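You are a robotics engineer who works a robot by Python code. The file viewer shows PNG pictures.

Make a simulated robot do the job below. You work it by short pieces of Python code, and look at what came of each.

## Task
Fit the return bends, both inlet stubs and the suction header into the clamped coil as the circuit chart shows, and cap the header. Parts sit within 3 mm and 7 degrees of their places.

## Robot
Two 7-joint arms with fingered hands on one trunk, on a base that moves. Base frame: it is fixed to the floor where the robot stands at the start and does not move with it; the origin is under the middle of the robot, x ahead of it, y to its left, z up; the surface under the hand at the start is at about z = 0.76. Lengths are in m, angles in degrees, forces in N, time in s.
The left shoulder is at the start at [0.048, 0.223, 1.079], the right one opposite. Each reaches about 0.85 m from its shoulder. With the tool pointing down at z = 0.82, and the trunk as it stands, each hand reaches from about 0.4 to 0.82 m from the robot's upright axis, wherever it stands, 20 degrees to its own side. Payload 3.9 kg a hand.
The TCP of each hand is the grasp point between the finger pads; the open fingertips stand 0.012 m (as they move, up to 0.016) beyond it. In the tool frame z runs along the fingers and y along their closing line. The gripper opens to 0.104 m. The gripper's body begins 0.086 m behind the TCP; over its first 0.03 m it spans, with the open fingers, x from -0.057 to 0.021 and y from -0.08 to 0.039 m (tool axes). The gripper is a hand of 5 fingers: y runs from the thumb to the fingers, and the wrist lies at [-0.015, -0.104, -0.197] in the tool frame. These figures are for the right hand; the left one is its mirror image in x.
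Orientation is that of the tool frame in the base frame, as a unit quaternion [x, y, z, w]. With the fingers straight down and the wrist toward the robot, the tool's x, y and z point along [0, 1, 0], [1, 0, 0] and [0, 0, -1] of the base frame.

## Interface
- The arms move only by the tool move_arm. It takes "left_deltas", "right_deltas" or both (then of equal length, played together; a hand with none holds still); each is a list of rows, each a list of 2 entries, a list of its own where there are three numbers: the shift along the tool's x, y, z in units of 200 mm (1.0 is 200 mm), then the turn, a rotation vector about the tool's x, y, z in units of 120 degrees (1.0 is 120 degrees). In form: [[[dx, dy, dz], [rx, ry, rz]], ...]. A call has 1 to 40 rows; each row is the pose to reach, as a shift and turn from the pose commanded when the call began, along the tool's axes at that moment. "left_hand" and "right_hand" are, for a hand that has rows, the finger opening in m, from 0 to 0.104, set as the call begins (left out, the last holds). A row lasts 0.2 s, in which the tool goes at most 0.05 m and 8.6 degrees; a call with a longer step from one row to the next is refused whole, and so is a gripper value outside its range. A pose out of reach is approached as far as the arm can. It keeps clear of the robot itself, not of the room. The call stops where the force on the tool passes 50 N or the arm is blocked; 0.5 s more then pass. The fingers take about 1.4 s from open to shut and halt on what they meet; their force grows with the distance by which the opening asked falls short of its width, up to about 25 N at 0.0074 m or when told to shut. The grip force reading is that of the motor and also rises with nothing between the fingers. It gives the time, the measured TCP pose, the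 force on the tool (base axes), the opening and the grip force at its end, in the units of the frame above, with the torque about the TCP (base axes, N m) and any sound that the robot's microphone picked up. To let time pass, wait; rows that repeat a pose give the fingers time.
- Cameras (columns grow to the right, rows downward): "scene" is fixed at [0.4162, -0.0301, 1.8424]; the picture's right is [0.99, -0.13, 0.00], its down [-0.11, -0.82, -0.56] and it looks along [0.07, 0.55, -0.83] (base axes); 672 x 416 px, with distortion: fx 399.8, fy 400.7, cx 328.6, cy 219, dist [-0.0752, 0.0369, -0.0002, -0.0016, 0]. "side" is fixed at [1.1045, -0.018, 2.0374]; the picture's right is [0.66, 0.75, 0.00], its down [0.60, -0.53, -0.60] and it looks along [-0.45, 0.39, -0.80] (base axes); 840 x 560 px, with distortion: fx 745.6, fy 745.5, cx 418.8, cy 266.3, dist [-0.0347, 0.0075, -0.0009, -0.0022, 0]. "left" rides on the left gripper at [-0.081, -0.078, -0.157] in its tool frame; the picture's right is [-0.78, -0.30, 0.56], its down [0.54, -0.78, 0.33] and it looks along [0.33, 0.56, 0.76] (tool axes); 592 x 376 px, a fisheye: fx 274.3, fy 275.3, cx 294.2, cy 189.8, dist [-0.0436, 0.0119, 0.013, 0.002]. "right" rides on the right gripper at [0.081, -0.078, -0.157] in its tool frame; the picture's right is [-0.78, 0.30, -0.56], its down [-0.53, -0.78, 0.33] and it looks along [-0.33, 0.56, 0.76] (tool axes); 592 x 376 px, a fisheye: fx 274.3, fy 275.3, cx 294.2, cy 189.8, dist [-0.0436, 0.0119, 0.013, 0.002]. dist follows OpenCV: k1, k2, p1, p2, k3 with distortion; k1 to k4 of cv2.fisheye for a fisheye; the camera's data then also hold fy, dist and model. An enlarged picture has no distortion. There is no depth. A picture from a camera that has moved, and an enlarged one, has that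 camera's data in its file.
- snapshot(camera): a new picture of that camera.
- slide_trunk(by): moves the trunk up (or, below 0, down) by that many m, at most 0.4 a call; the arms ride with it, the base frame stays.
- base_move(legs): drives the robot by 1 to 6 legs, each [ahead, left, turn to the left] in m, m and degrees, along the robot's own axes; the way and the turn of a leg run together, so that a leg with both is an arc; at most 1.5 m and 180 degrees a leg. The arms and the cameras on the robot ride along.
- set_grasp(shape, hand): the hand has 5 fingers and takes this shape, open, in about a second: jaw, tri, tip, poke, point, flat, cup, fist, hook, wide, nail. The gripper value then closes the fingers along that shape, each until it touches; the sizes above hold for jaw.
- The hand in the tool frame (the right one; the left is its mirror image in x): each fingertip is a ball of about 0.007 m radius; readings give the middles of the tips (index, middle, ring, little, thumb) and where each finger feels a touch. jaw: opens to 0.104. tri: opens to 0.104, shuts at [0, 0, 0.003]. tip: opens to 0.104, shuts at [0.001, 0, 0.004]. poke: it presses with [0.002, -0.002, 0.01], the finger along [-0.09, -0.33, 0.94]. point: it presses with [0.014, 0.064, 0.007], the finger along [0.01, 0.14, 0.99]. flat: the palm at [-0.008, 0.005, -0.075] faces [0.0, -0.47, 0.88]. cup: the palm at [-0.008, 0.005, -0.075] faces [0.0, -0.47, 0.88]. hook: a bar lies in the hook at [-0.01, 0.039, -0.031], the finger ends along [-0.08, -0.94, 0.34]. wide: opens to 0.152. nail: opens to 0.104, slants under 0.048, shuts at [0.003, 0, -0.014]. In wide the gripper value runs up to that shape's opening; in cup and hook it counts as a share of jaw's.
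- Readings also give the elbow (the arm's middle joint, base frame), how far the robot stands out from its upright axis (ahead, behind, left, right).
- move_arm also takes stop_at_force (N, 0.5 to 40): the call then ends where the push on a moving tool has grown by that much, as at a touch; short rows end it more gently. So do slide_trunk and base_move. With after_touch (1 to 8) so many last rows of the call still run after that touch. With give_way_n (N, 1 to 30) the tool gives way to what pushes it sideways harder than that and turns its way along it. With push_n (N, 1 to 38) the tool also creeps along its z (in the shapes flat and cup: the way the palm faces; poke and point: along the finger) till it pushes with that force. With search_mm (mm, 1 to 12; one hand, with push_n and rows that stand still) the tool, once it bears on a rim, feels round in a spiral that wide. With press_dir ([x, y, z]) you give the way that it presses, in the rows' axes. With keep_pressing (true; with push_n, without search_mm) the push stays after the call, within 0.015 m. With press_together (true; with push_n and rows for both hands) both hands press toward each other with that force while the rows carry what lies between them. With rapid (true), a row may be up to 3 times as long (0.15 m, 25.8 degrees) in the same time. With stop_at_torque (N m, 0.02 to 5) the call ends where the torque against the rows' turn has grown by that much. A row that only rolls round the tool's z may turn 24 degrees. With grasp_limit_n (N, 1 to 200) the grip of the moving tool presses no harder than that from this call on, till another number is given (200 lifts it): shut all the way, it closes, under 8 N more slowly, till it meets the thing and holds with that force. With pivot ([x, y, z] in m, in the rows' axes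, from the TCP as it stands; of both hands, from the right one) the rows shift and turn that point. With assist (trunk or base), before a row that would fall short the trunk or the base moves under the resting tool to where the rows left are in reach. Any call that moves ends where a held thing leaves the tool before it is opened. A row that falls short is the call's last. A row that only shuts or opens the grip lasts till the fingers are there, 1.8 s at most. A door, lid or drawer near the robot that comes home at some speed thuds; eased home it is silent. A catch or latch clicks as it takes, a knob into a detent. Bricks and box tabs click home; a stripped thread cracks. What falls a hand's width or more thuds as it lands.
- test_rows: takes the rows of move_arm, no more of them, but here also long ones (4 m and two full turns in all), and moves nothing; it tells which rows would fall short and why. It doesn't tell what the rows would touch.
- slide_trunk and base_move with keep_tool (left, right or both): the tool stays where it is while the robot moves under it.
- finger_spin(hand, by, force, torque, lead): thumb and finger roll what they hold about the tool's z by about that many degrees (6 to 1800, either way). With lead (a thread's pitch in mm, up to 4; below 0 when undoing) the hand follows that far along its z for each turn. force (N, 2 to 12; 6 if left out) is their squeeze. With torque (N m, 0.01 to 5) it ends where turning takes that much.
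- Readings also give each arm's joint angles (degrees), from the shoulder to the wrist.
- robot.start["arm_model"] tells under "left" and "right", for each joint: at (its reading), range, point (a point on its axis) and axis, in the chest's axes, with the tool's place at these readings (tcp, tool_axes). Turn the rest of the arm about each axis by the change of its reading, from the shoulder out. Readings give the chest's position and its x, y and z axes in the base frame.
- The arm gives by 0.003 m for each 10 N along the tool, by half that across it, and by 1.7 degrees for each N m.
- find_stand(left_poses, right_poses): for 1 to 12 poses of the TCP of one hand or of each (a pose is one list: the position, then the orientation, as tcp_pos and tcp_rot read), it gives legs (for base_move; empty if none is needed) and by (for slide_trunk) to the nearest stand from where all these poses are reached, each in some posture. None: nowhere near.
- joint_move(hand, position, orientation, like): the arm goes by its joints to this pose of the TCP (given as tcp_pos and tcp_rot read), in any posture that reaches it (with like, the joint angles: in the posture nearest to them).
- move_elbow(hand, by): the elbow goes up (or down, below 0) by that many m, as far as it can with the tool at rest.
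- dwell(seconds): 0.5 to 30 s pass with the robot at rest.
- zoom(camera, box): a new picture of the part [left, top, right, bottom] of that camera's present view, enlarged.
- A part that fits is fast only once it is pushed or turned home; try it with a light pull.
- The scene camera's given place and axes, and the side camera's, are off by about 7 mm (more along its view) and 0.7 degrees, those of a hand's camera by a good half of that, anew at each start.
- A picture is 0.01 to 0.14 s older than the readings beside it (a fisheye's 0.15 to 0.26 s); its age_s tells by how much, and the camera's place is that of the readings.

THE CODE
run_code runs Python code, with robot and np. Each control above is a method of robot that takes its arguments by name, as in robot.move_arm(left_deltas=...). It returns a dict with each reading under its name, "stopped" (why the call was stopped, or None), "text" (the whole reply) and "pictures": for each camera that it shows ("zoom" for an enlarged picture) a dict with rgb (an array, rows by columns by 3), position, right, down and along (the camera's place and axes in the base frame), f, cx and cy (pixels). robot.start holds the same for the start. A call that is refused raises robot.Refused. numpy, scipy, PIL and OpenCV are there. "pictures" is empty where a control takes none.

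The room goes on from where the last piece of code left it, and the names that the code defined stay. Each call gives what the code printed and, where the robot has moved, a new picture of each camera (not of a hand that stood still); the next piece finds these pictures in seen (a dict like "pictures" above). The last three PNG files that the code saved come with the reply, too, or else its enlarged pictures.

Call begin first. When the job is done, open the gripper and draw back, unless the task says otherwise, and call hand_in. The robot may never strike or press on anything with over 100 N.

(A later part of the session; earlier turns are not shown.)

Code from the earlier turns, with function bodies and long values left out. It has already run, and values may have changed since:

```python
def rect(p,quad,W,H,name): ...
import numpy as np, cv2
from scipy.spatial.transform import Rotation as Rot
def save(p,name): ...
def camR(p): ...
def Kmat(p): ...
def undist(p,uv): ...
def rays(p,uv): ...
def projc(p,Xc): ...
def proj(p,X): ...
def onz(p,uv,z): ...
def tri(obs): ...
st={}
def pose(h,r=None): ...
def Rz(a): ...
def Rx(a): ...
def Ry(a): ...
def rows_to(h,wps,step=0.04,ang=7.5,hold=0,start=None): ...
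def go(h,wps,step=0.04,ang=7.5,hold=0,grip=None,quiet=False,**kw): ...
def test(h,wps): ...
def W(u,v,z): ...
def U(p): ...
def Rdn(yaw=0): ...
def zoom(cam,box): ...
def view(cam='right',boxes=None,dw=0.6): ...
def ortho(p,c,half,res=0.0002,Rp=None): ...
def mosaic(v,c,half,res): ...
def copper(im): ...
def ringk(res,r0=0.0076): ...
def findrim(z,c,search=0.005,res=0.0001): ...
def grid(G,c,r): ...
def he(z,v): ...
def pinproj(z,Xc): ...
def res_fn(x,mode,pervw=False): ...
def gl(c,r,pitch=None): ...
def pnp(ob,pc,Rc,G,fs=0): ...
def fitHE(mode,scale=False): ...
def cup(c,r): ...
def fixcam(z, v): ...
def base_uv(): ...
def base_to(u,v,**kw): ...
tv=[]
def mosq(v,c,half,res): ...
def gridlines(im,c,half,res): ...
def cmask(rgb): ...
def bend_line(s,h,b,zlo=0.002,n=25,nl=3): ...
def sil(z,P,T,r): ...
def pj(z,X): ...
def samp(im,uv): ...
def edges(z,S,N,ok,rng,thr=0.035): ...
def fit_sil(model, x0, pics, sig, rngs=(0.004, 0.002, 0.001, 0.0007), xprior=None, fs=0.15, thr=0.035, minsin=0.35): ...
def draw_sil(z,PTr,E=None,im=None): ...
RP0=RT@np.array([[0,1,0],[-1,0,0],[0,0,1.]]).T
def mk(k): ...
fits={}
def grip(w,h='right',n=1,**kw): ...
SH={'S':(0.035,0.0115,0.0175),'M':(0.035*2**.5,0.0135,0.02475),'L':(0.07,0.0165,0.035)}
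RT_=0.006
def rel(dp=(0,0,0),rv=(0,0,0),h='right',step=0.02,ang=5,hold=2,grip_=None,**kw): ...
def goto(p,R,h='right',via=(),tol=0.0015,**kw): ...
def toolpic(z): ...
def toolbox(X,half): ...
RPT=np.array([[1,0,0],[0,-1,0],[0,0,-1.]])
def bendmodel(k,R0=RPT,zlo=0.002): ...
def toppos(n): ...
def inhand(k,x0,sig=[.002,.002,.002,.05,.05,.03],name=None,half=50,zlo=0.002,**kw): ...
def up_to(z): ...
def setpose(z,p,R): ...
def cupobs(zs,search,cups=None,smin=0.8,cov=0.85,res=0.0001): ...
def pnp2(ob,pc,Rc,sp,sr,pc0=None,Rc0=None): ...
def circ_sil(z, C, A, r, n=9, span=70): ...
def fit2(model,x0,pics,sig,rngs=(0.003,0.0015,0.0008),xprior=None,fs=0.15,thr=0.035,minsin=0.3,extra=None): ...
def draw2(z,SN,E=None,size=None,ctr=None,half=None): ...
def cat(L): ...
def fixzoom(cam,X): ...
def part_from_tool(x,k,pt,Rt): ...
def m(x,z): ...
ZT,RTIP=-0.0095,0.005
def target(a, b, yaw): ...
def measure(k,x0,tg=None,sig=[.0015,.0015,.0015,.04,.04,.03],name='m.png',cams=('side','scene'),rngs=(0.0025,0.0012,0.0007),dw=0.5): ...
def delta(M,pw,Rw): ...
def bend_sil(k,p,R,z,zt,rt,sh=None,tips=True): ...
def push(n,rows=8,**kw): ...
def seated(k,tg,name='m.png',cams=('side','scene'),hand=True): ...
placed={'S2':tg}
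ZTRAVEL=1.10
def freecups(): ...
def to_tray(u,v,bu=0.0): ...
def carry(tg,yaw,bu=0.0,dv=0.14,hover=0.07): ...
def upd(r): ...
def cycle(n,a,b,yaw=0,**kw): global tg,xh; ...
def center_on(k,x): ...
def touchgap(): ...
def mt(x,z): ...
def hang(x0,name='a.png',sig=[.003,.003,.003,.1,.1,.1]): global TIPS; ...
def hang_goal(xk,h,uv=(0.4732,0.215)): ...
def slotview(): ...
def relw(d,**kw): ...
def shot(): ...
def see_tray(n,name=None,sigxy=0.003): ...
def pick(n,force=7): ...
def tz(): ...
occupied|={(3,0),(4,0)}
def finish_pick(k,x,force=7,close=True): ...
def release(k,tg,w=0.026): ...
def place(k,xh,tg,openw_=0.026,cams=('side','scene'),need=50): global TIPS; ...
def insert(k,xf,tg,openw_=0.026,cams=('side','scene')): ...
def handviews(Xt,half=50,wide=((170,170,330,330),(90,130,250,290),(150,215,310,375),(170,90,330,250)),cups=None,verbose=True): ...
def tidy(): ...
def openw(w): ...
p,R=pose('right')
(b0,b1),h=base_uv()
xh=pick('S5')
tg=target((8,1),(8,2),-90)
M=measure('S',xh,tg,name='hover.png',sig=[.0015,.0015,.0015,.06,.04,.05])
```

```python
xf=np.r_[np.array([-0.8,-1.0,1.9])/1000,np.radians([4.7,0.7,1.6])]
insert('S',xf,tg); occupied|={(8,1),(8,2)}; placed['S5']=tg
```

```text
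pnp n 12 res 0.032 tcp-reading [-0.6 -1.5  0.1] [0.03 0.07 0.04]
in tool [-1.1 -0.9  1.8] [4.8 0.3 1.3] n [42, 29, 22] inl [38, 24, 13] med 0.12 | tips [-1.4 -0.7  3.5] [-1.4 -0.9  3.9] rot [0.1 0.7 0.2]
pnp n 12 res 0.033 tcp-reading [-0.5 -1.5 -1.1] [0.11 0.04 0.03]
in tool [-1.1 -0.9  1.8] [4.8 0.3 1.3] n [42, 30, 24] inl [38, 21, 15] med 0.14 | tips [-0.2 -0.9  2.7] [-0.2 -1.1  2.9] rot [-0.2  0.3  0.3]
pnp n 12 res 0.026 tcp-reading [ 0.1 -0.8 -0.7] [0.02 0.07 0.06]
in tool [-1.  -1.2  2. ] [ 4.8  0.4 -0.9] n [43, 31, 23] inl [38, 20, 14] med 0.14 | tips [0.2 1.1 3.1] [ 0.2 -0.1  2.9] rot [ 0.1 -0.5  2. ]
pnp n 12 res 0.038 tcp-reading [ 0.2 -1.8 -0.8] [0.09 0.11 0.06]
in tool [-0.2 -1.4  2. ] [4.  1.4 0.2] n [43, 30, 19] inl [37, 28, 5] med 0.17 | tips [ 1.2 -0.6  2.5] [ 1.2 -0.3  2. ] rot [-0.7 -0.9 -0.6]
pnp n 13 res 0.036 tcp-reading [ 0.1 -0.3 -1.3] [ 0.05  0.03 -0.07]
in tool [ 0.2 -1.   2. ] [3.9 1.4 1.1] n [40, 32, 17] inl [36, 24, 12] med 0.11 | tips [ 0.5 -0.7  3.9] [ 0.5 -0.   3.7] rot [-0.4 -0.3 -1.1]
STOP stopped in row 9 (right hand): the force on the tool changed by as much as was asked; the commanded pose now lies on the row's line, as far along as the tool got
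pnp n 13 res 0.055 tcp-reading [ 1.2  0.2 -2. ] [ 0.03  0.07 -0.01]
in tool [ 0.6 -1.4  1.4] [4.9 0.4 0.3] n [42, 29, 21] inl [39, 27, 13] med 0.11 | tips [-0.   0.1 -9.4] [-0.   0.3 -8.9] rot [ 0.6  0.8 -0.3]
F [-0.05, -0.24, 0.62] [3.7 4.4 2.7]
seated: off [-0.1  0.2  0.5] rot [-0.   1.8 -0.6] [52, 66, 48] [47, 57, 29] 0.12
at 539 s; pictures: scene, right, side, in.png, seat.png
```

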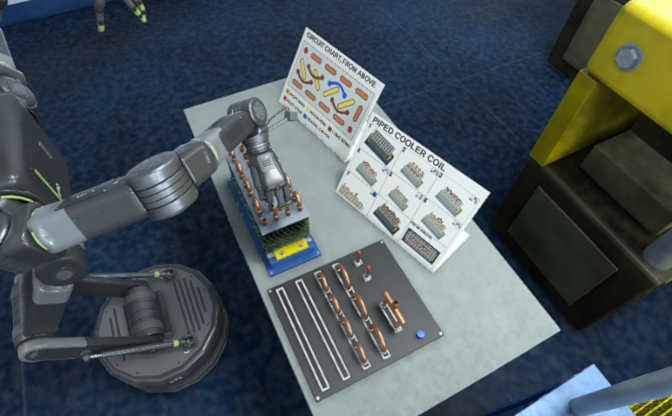

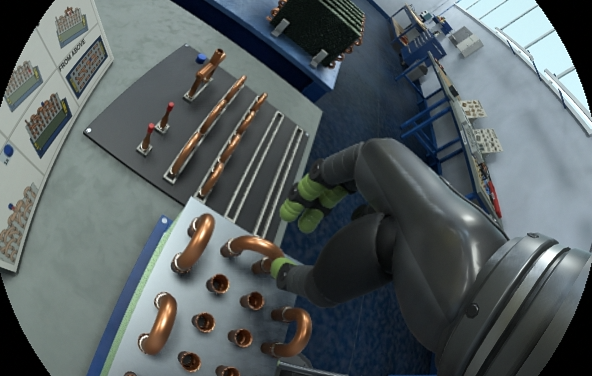

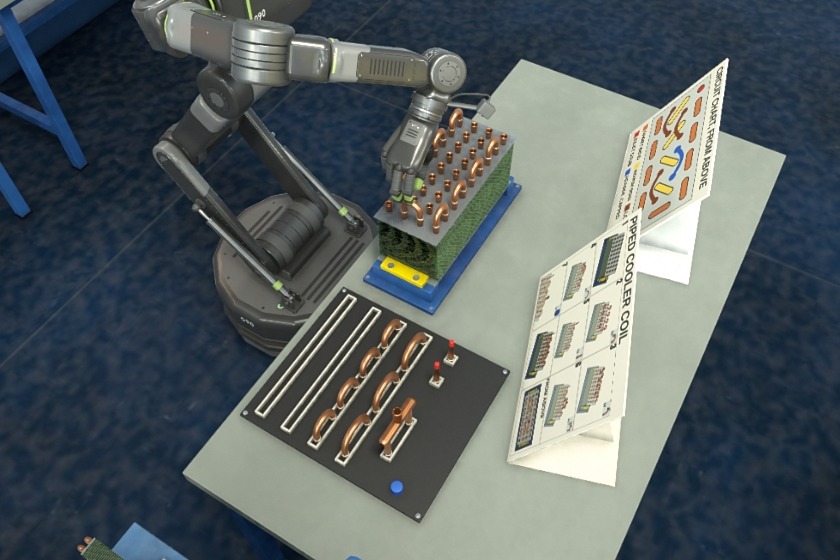

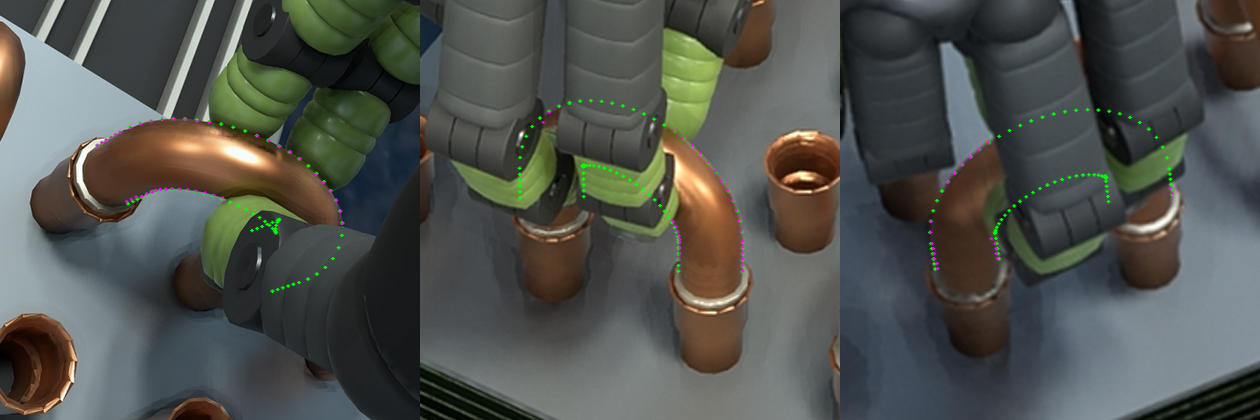

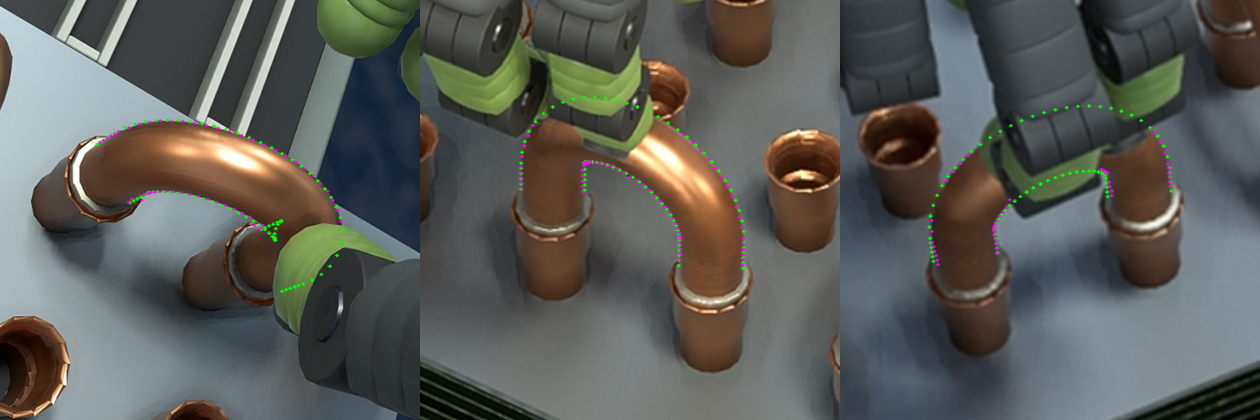

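```python
xh=pick('M3'); tg=target((6,2),(7,1),45); carry(tg,45,dv=0.04,hover=0.085)
TIPS=True
M=measure('M',xh,tg,name='hover.png',sig=[.0015,.0015,.0015,.06,.04,.05])
def shapefit(k,M):
    s=SH[k][0]; pt,Rt=M['pt'],M['Rt']
    def m(x,z):
        R=Rt@Rot.from_rotvec(x[3:6]).as_matrix()@RPT
        return bend_sil(k,pt+Rt@x[:3]-R[:,2]*(x[6]+x[7]),R,z,ZT,RTIP,sh=(s,x[6],x[7]))
    x,info=fit2(m,np.r_[M['x'],SH[k][1:]],M['pics'],[.002,.002,.002,.05,.05,.05,.003,.003])
    print('shape',np.round(x[:3]*1000,1),np.round(np.degrees(x[3:6]),1),np.round(x[6:]*1000,2),info['inl'],info['n'],info['med'],np.round(info['sd'][6:]*1000,2))
    return x
shapefit('M',M)
```

```text
base (array([-0.0045,  0.1917]), 16.7) None
tray: prior [-0.8  0.3 30.6] fit [ 0.6 -1.9 30.8] [1.  0.1 0.1] 35 0.16
tray: prior [-1.4  2.3  2.8] fit [ 0.5 -0.2  3. ] [ 1.2  0.1 -0.3] 39 0.16
grip gap 0.0108 centre -0.0005 touch z [5.7 5.3 5.1] 7.2 [0.35, 0.19, 0.42]
Traceback (most recent call last):
  File "code67", line 2, in <module>
    xh=pick('M3'); tg=target((6,2),(7,1),45); carry(tg,45,dv=0.04,hover=0.085)
  File "code55", line 28, in pick
    return finish_pick(k,x,force)
  File "code57", line 5, in finish_pick
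    return _fp(k,x,force,close)
  File "code55", line 33, in finish_pick
    assert 0.009<gap<0.0145 and 0.001<st['right_touch'][4][2]<0.0048
           ^^^^^^^^^^^^^^^^^^^^^^^^^^^^^^^^^^^^^^^^^^^^^^^^^^^^^^^^^
AssertionError
at 556 s; pictures: scene, right, left, side, 1167_zoom.png, 1170_zoom.png
```

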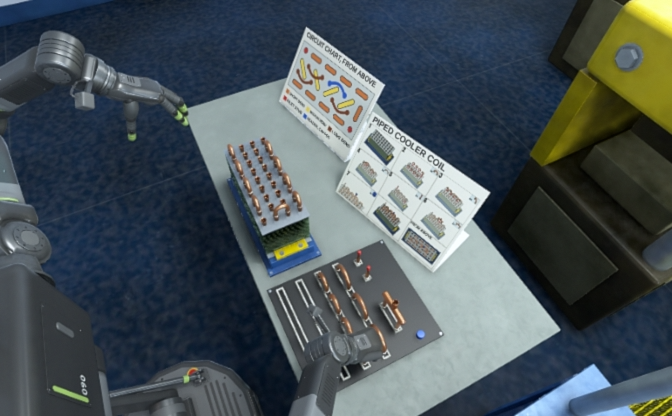

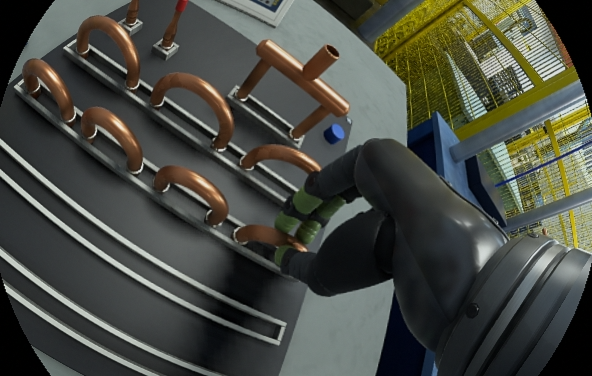

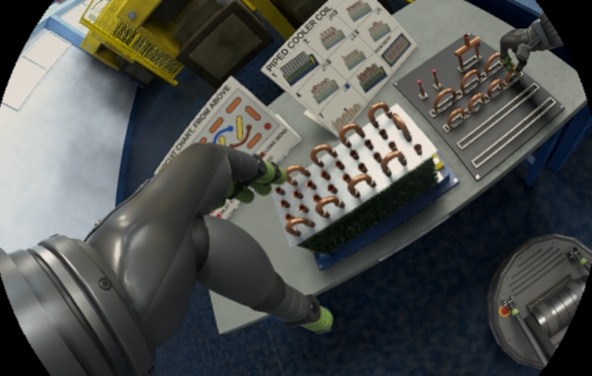

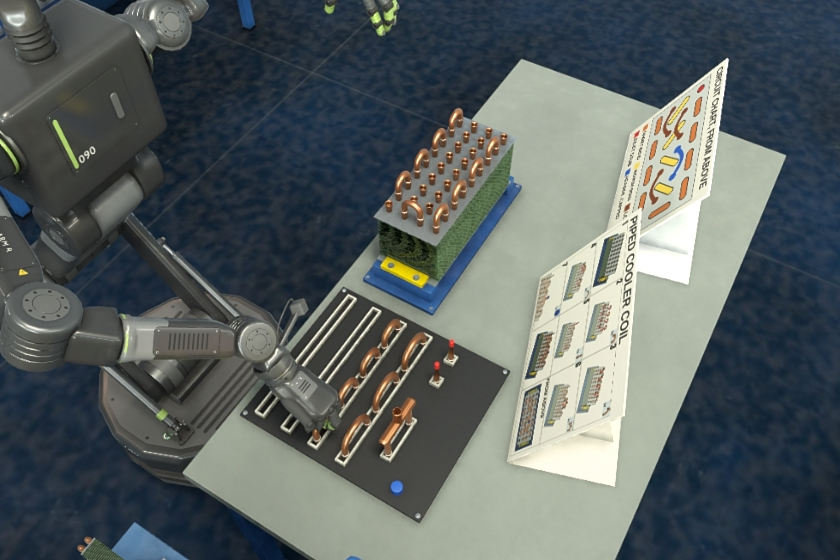

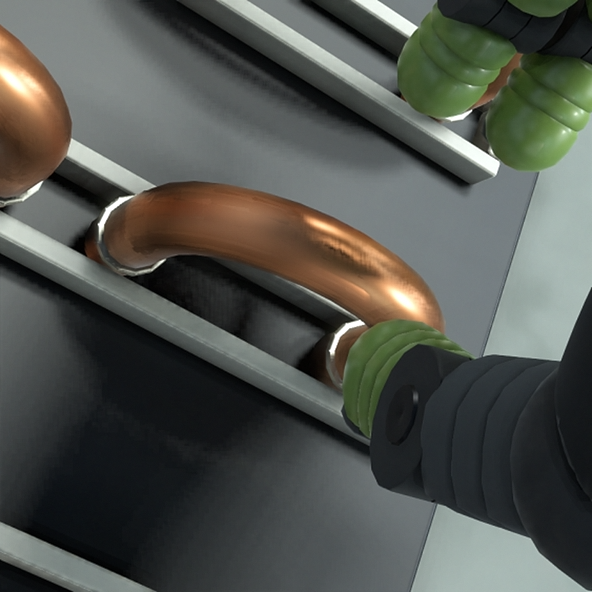

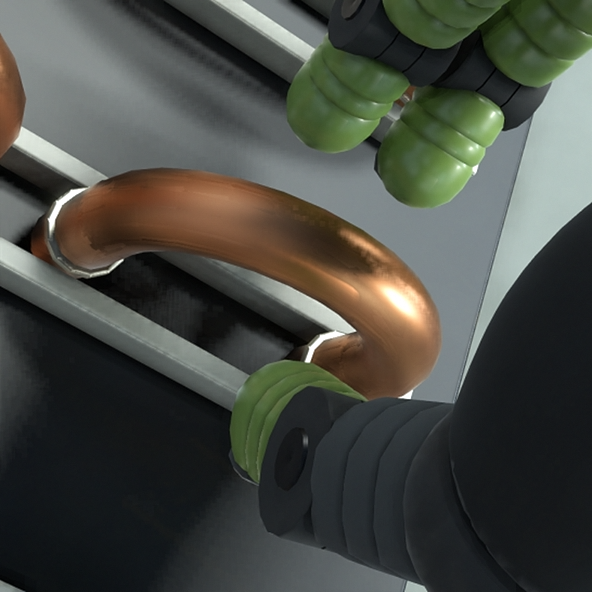

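```python
v=view(boxes=[[70,70,190,190],[130,55,250,175],[130,130,250,250],[215,25,365,175]],dw=0); v['q']=[fixcam(z,v) for z in v['z']]
tv.append(v)
for vi,vv in enumerate(tv):
    for z in vv['q']: z['vi']=vi
pics=[z for vv in tv for z in vv['q']]
names=['S0','S5','S6','S7','M0','M1','M2','L0','L1','L2']
KI={'S':0,'M':1,'L':2}
def mj(x,z):
    L=[]; off=x[6+2*len(names)+3*z['vi']:][:3]
    for i,n in enumerate(names):
        k=n[0]; h,b=x[2*KI[k]:2*KI[k]+2]; P,T=bend_line(SH[k][0],h,b,zlo=0.003,n=25,nl=3)
        a=sil(z,W(x[6+2*i],x[7+2*i],0.779)+off+P@RP0.T,T@RP0.T,RT_)
        if k=='S' and z['vi']==3: a=(a[0],a[1],a[2]*0)
        L.append(a)
    return cat(L)
x0=np.r_[0.0115,0.0175,0.0115,0.02475,0.014,0.035,np.ravel([[{'S0':0.473}.get(n,{'S':0.533,'M':0.593,'L':0.653}[n[0]]),fits[n][1]] for n in names]),np.zeros(12)]
x,info=fit2(mj,x0,pics,np.r_[[.003]*6,[.001,.002]*len(names),[.0006]*12],rngs=(0.003,0.0015,0.0008))
print(np.round(x[:6]*1000,2),np.round(info['sd'][:6]*1000,2),info['med']); print({n:np.round(x[6+2*i:8+2*i],4) for i,n in enumerate(names)}); print(np.round(x[-12:]*1000,1))
xj=x
save(np.hstack([draw2(z,mj(x,z),E) for z,E in list(zip(pics,info['E']))[-4:-2]]),'a.png'); save(v['z'][3],'b.png')
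```

```text
[10.06 17.94 10.62 24.92 11.08 34.9 ] [0.39 0.3  0.32 0.18 0.32 0.17] 0.10397841439386735
{'S0': array([0.4728, 0.2884]), 'S5': array([0.5329, 0.289 ]), 'S6': array([0.5329, 0.2289]), 'S7': array([0.5329, 0.1686]), 'M0': array([0.5932, 0.2816]), 'M1': array([0.5931, 0.2063]), 'M2': array([0.5931, 0.131 ]), 'L0': array([0.6536, 0.2691]), 'L1': array([0.6535, 0.1685]), 'L2': array([0.6534, 0.0681])}
[ 0.4  0.6 -0.2 -0.3  0.4 -1.2  0.9 -0.5  0.  -0.6  0.1 -0.1]
at 556 s; pictures: a.png, b.png
```

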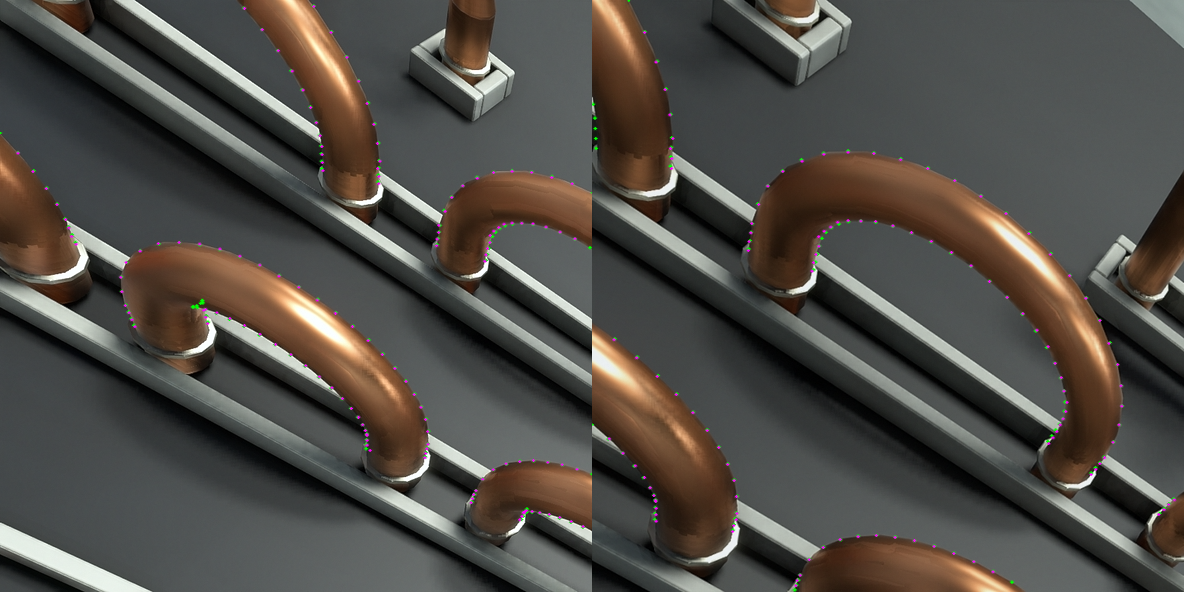

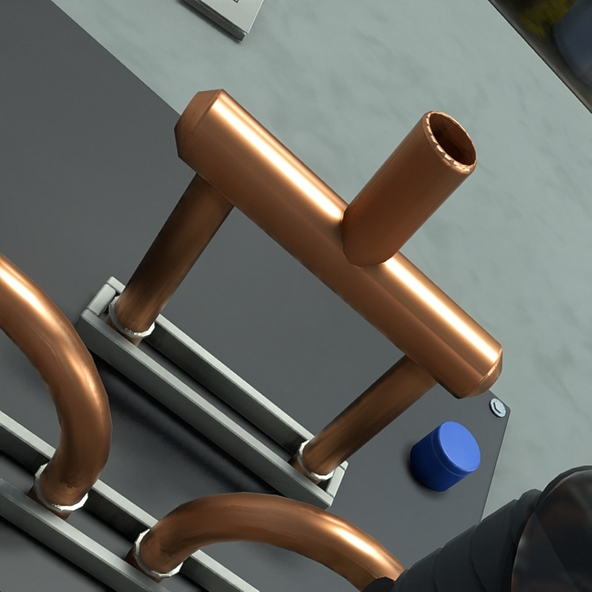

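```python
SH={'S':(0.035,0.0115,0.0175),'M':(0.035*2**.5,0.0115,0.02475),'L':(0.07,0.0115,0.035)}
for i,n in enumerate(names): fits[n][:2]=xj[6+2*i:8+2*i]
fits['M3'][:2]=(0.5931,0.056)
def toppos(n):
    x=fits[n]; return W(x[0],x[1],0.7783+SH[n[0]][1]+SH[n[0]][2])
GZ={'S':0.003,'M':0.003,'L':0.0031}
def regrip(n,force=7):
    k=n[0]
    for i in range(5):
        x=see_tray(n); d=x[:3]-[0,-0.0003,GZ[k]]
        if abs(d[0])<0.0012 and abs(d[1])<0.0009 and abs(d[2])<0.0007: break
        rel(d*0.9)
    else: raise RuntimeError('not centred')
    return finish_pick(k,x,force)
openw(0.028)
xh=regrip('M3'); tg=target((6,2),(7,1),45); carry(tg,45,dv=0.04,hover=0.08)
TIPS=True
M=measure('M',xh,tg,name='hover.png',sig=[.0015,.0015,.0015,.06,.04,.05])
def shapefit(k,M):
    s=SH[k][0]; pt,Rt=M['pt'],M['Rt']
    def m(x,z):
        R=Rt@Rot.from_rotvec(x[3:6]).as_matrix()@RPT
        return bend_sil(k,pt+Rt@x[:3]-R[:,2]*(x[6]+x[7]),R,z,ZT,RTIP,sh=(s,x[6],x[7]))
    x,info=fit2(m,np.r_[M['x'],SH[k][1:]],M['pics'],[.002,.002,.002,.05,.05,.05,.003,.003])
    print('shape',np.round(x[:3]*1000,1),np.round(np.degrees(x[3:6]),1),np.round(x[6:]*1000,2),info['inl'],info['n'],info['med'],np.round(info['sd'][6:]*1000,2))
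    return x
shapefit('M',M)
```

```text
tray: prior [-0.9  1.6  5.6] fit [-1.2  0.9  5.6] [ 0.6  0.1 -0. ] 47 0.06
tray: prior [ 1.1 -0.4  3.2] fit [ 0.7 -0.7  3.3] [ 0.6  0.1 -0.1] 46 0.07
grip gap 0.0126 centre -0.0011 touch z [5.3 5.2 5. ] 6.6 [0.3, 0.26, 1.02]
Traceback (most recent call last):
  File "code69", line 17, in <module>
    xh=regrip('M3'); tg=target((6,2),(7,1),45); carry(tg,45,dv=0.04,hover=0.08)
  File "code69", line 15, in regrip
    return finish_pick(k,x,force)
  File "code57", line 5, in finish_pick
    return _fp(k,x,force,close)
  File "code55", line 33, in finish_pick
    assert 0.009<gap<0.0145 and 0.001<st['right_touch'][4][2]<0.0048
           ^^^^^^^^^^^^^^^^^^^^^^^^^^^^^^^^^^^^^^^^^^^^^^^^^^^^^^^^^
AssertionError
at 563 s; pictures: scene, side, 1183_zoom.png, 1186_zoom.png
```

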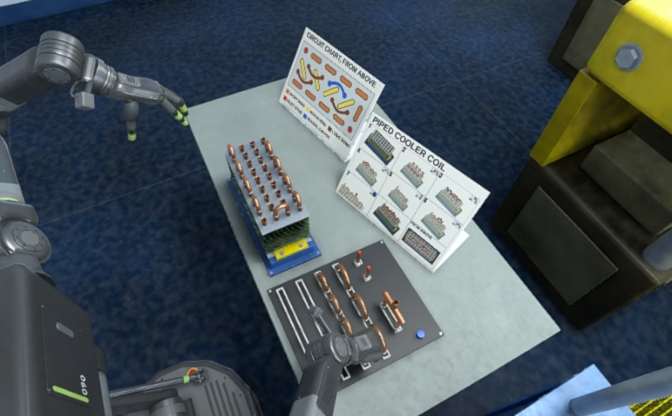

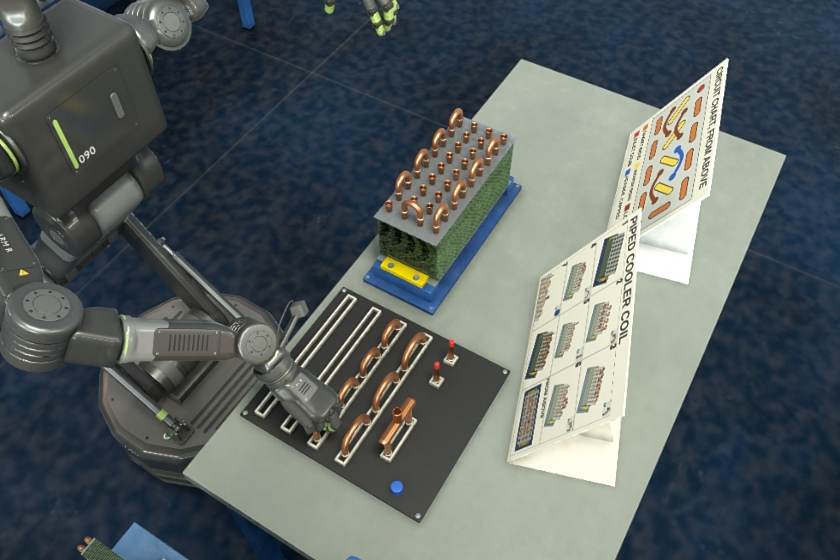

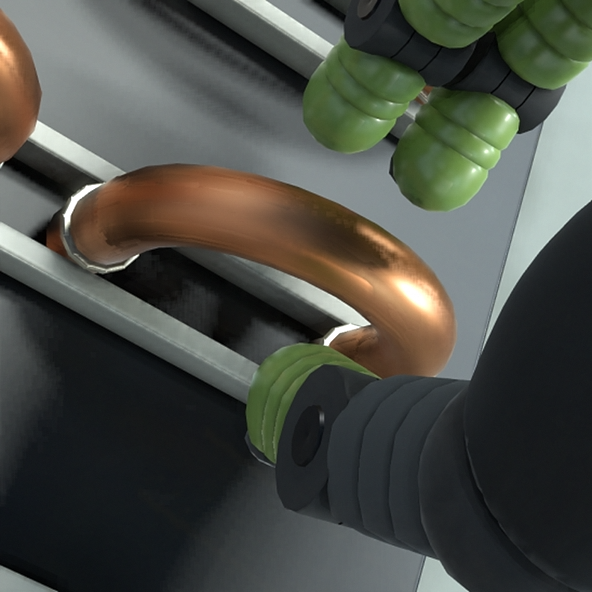

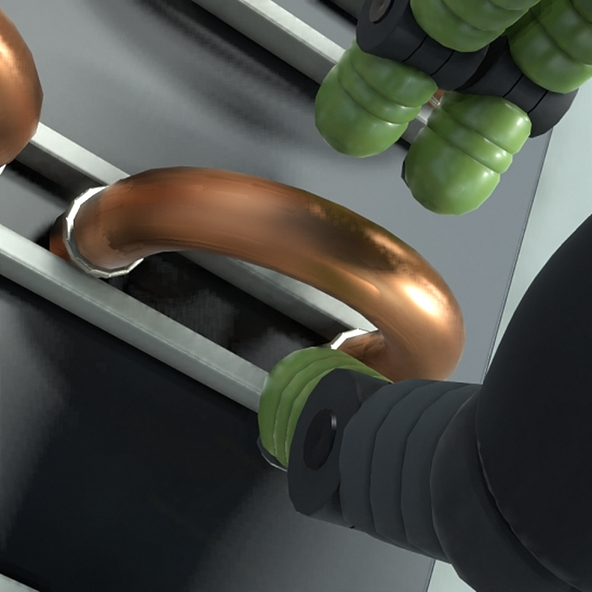

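```python
print(st['right_fingertips'],U(pose('right')[0]))
GZ['M']=0.002; GZ['L']=0.0023
openw(0.028)
xh=regrip('M3'); tg=target((6,2),(7,1),45); carry(tg,45,dv=0.04,hover=0.08)
TIPS=True
M=measure('M',xh,tg,name='hover.png',sig=[.0015,.0015,.0015,.06,.04,.05])
def shapefit(k,M):
    s=SH[k][0]; pt,Rt=M['pt'],M['Rt']
    def m(x,z):
        R=Rt@Rot.from_rotvec(x[3:6]).as_matrix()@RPT
        return bend_sil(k,pt+Rt@x[:3]-R[:,2]*(x[6]+x[7]),R,z,ZT,RTIP,sh=(s,x[6],x[7]))
    x,info=fit2(m,np.r_[M['x'],SH[k][1:]],M['pics'],[.002,.002,.002,.05,.05,.05,.003,.003])
    print('shape',np.round(x[:3]*1000,1),np.round(np.degrees(x[3:6]),1),np.round(x[6:]*1000,2),info['inl'],info['n'],info['med'],np.round(info['sd'][6:]*1000,2))
    return x
shapefit('M',M)
```

```text
[[0.0083, 0.0109, 0.0047], [-0.0088, 0.0101, 0.0043], [-0.0252, -0.0057, -0.0639], [-0.0357, -0.0071, -0.0698], [-0.0002, -0.0123, 0.0026]] [0.5932 0.0549 0.8178]
tray: prior [ 1.1 -0.5  3.3] fit [ 0.8 -0.7  3.4] [ 0.4  0.1 -0.8] 48 0.08
tray: prior [ 0.5 -0.5  2.2] fit [-1.   0.1  2.2] [ 0.1  0.1 -0.7] 48 0.07
grip gap 0.0129 centre 0.0001 touch z [4.3 2.7 3.4] 7.4 [0.21, -0.16, 0.28]
  4mm up 0.0132 0.0001 [4.  3.1 3.8]
  lifted 0.0123 0.0004 [3.3 3.5 2.6]
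in hand [-1.17  0.82  1.86] [ 1.84 -0.16 -0.67] n 32 inl 31 med 0.041 sd [0.65 0.4  0.75] [1.01 1.16 0.67]
base (array([-0.0051,  0.5269]), 18.1) None
pnp n 28 res 0.029 tcp-reading [ 0.6 -0.2 -0.9] [0.12 0.08 0.11]
in tool [-0. -0.  0.] [ 1.1  1.4 -0.9] n [47, 37, 48] inl [33, 32, 28] med 0.17 | tips [ 0.8  2.3 33.6] [ 0.9  1.4 32.3] rot [ 1.1 -1.5  1. ]
shape [-0.  -0.2 -0.3] [ 0.9  1.4 -1.1] [12.93 23.58] [33, 33, 35] [48, 38, 49] 0.15130390452012918 [0.66 0.64]
at 583 s; pictures: scene, right, left, side, pick.png, hover.png
```

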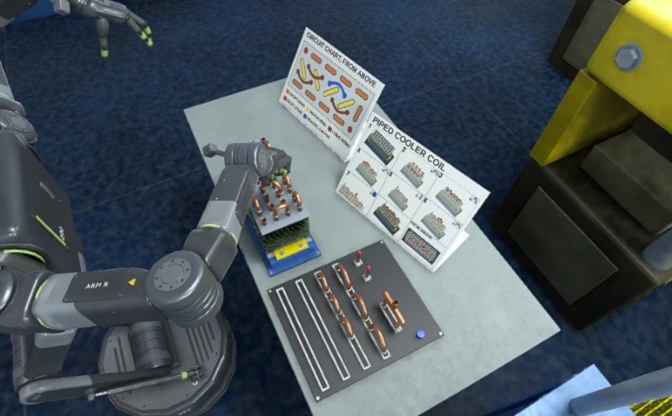

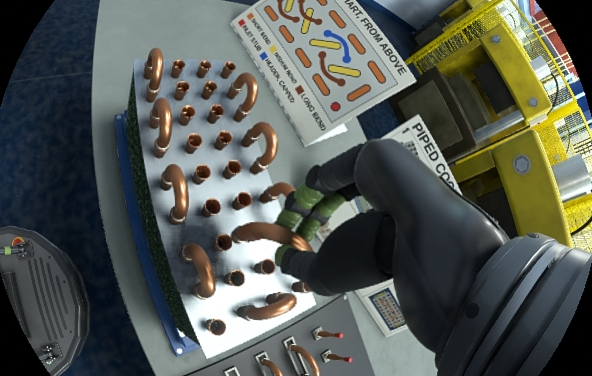

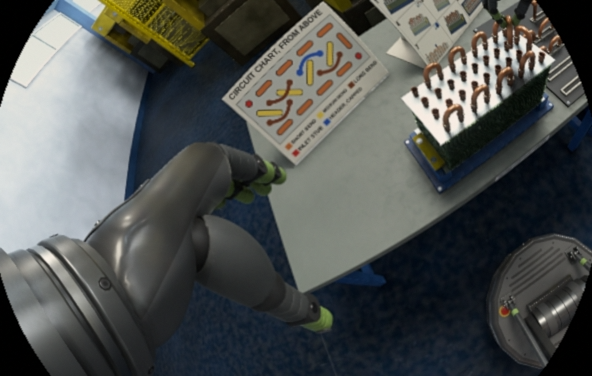

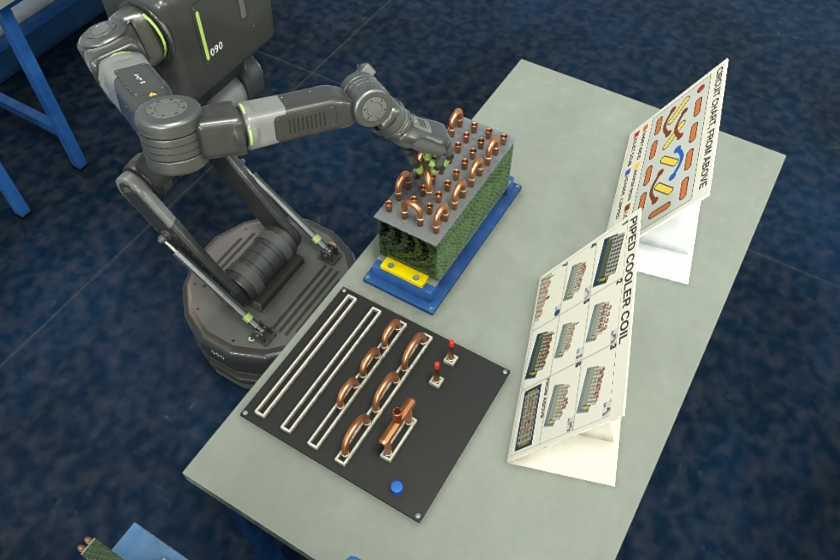

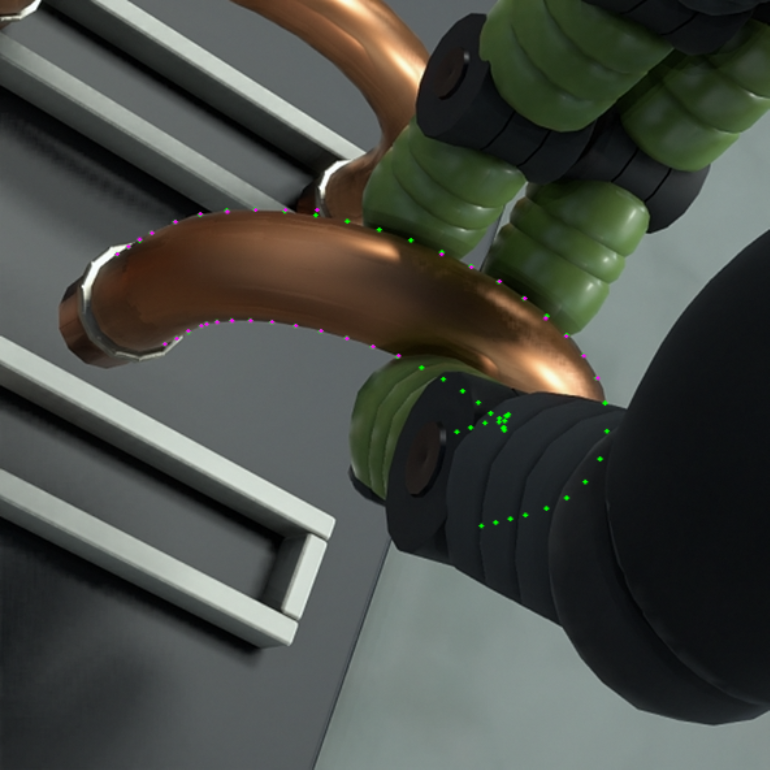

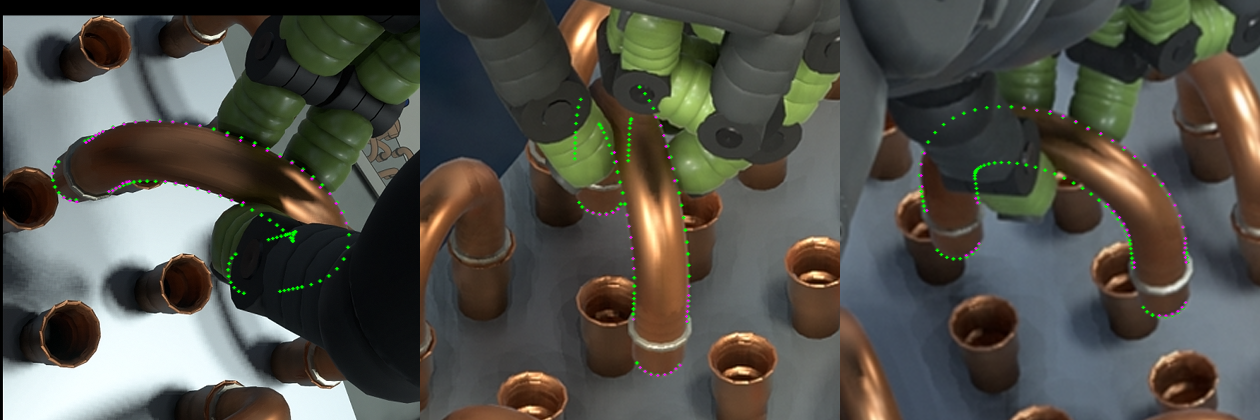

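```python
print(touchgap(),tz())
def insert(k,xf,tg,openw_=0.026,cams=('side','scene')):
    for i in range(8):
        M=measure(k,xf,tg,sig=[.0004,.0004,.0004,.015,.008,.008],name=None,cams=cams)
        dp,rv=delta(M,tg[0]+[0,0,-ZT+0.003],tg[1])
        e=tg[1].T@(M['pp']+M['Rp'][:,2]*ZT-tg[0]); ey=abs(np.radians(rv[2]))*SH[k][0]/2
        if np.hypot(e[0],abs(e[1])+ey)<(0.001 if i<3 else 0.0013) and np.abs(rv).max()<1.3 and e[2]<0.006: break
        rel(dp*0.8,rv*0.7,step=0.002,ang=1)
    else: raise RuntimeError('no alignment')
    r=rel([0,0,e[2]+0.0095+0.004],step=0.002,stop_at_force=2.5,hold=0)
    M=measure(k,M['x'],tg,name='in.png',cams=cams); print('F',st['right_mean force'],tz())
    dz=(M['pp']-tg[0])[2]
    if dz>0.0018:
        rel([0,0,dz+0.001],step=0.001,stop_at_force=2.5,hold=0); M=measure(k,M['x'],tg,name='in.png',cams=cams); dz=(M['pp']-tg[0])[2]
    assert dz<0.002,'not home'
    return release(k,tg,openw_)
place('M',M['x'],tg); occupied|={(6,2),(7,1)}; placed['M3']=tg; tidy()
```

```text
(0.01225, -0.00047499999999999973) [2.9 2.5 2.9]
pnp n 28 res 0.027 tcp-reading [ 0.8 -0.1 -0.8] [0.08 0.12 0.11]
in tool [-0.  -0.1 -0. ] [ 1.2  1.  -0.5] n [48, 38, 49] inl [35, 32, 30] med 0.14 | tips [ 0.6  2.  33.6] [ 0.6  1.5 32.6] rot [ 1.2 -1.2  0.6]
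pnp n 27 res 0.049 tcp-reading [ 0.6 -1.1 -0. ] [0.01 0.07 0.01]
in tool [-0.9 -0.4 -0. ] [ 2.   0.3 -0.3] n [39, 29, 28] inl [28, 26, 22] med 0.14 | tips [-3.1  0.   8.3] [-3.1  0.1  8.9] rot [ 0.7  0.7 -0. ]
pnp n 27 res 0.061 tcp-reading [ 1.1 -0.   0.5] [ 0.15 -0.02 -0.15]
in tool [-0.8 -0.5  0.1] [ 2.1  0.3 -0.6] n [38, 27, 25] inl [31, 23, 21] med 0.12 | tips [0.1 0.3 4.8] [0.1 0.2 4.9] rot [0.6 0.1 0.2]
STOP stopped in row 9 (right hand): the force on the tool changed by as much as was asked; the commanded pose now lies on the row's line, as far along as the tool got
pnp n 20 res 0.052 tcp-reading [ 0.8 -1.1 -0.3] [ 0.17 -0.02 -0.16]
in tool [-0.5 -0.2  0.8] [ 3.1 -0.1 -0.1] n [41, 32, 40] inl [35, 28, 28] med 0.10 | tips [-0.2 -0.2 -9.9] [-0.2  0.1 -9.4] rot [ 1.5  0.5 -0.3]
F [0.54, -0.61, 0.63] [3.9 3.  3.1]
seated: off [0.3 0.  0.2] rot [0.6 0.7 0.2] [45, 40, 45] [42, 34, 24] 0.1
at 594 s; pictures: scene, right, side, seat.png
```

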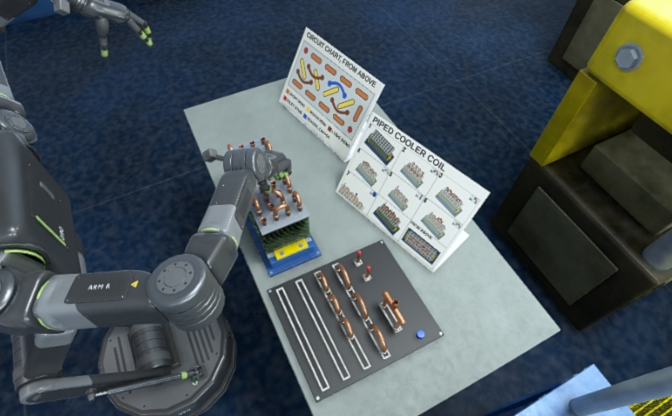

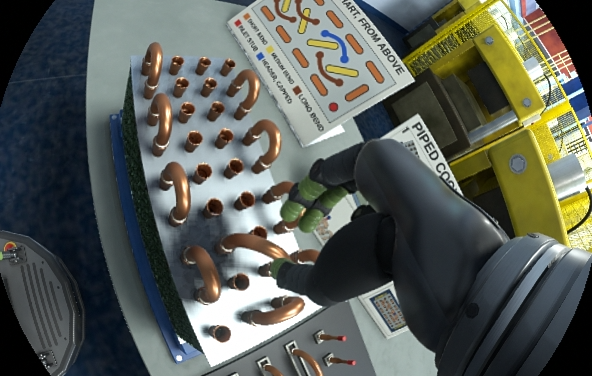

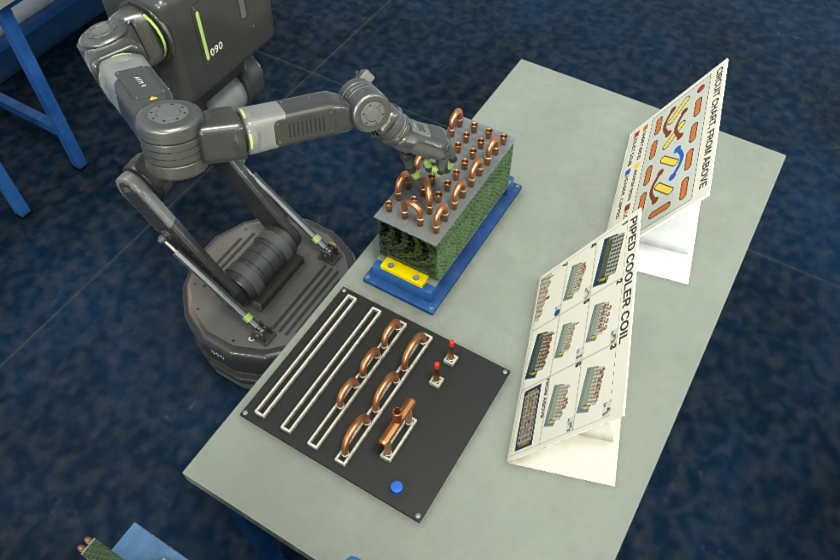

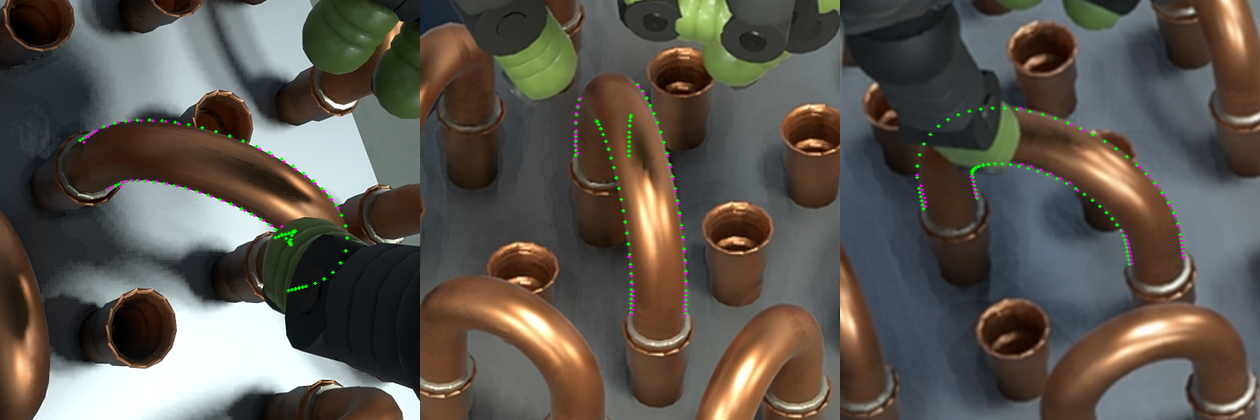

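```python
GZ['M']=0.0024
cycle('M2',(4,2),(5,1),45,dv=0.04,hover=0.08); tidy()
```

```text
base (array([0.0024, 0.2707]), 18.5) None
tray: prior [ 2.   0.8 28.8] fit [ 1.8  0.3 28.9] [ 0.4  0.1 -0.2] 41 0.1
tray: prior [ 0.8 -0.4  2.5] fit [ 0.1 -0.1  2.5] [ 0.4  0.1 -0.2] 47 0.07
grip gap 0.0112 centre 0.0006 touch z [4.2 4.5 3.8] 7.7 [0.25, -0.14, -0.18]
  4mm up 0.0132 -0.0008 [4.  3.8 3.6]
  lifted 0.0118 0.0001 [3.6 4.  3.2]
in hand [-0.07  0.34  2.48] [ 1.59 -0.15 -0.76] n 35 inl 33 med 0.066 sd [0.66 0.4  0.75] [0.96 1.16 0.67]
base (array([0.0007, 0.5911]), 17.8) None
pnp n 29 res 0.031 tcp-reading [ 0.5 -0.2 -1.2] [-0.03  0.12 -0.03]
in tool [ 0.  -0.6  1.6] [ 0.5 -0.3 -2.6] n [47, 47, 51] inl [35, 42, 41] med 0.14 | tips [-0.2  2.5 32.1] [-0.1  0.3 32.3] rot [0.5 0.2 2.6]
pnp n 25 res 0.038 tcp-reading [-0.1 -1.1  0.1] [-0.    0.12  0.11]
in tool [ 0.3 -0.7  1.4] [ 0.8 -0.2 -1.9] n [42, 30, 29] inl [34, 26, 19] med 0.08 | tips [ 3.  -1.7  8.3] [ 3.  -1.5  8.2] rot [ 0.2 -0.1 -0.2]
pnp n 30 res 0.051 tcp-reading [-0.9  0.3 -1.8] [-0.02  0.13  0.09]
in tool [ 0.3 -0.6  1.5] [ 1.  -0.2 -1.9] n [38, 30, 29] inl [32, 25, 19] med 0.11 | tips [ 0.9 -0.2  3.7] [0.9 0.  3.7] rot [ 0.4 -0.1 -0.3]
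STOP stopped in row 9 (right hand): the force on the tool changed by as much as was asked; the commanded pose now lies on the row's line, as far along as the tool got
pnp n 22 res 0.039 tcp-reading [ 0.9  0.5 -1.8] [0.01 0.13 0.1 ]
in tool [ 0.2 -0.5  2.2] [ 2.  -1.  -1.8] n [39, 37, 36] inl [36, 30, 26] med 0.13 | tips [ -0.2  -0.3 -10.4] [-0.2  0.  -9.7] rot [ 1.4  0.7 -0.4]
F [0.4, -0.57, 0.55] [3.2 3.5 2.7]
seated: off [ 0.4 -0.3  1. ] rot [-0.3 -0.8  0.2] [44, 38, 51] [43, 29, 39] 0.14
at 633 s; pictures: scene, right, left, side, seat.png
```

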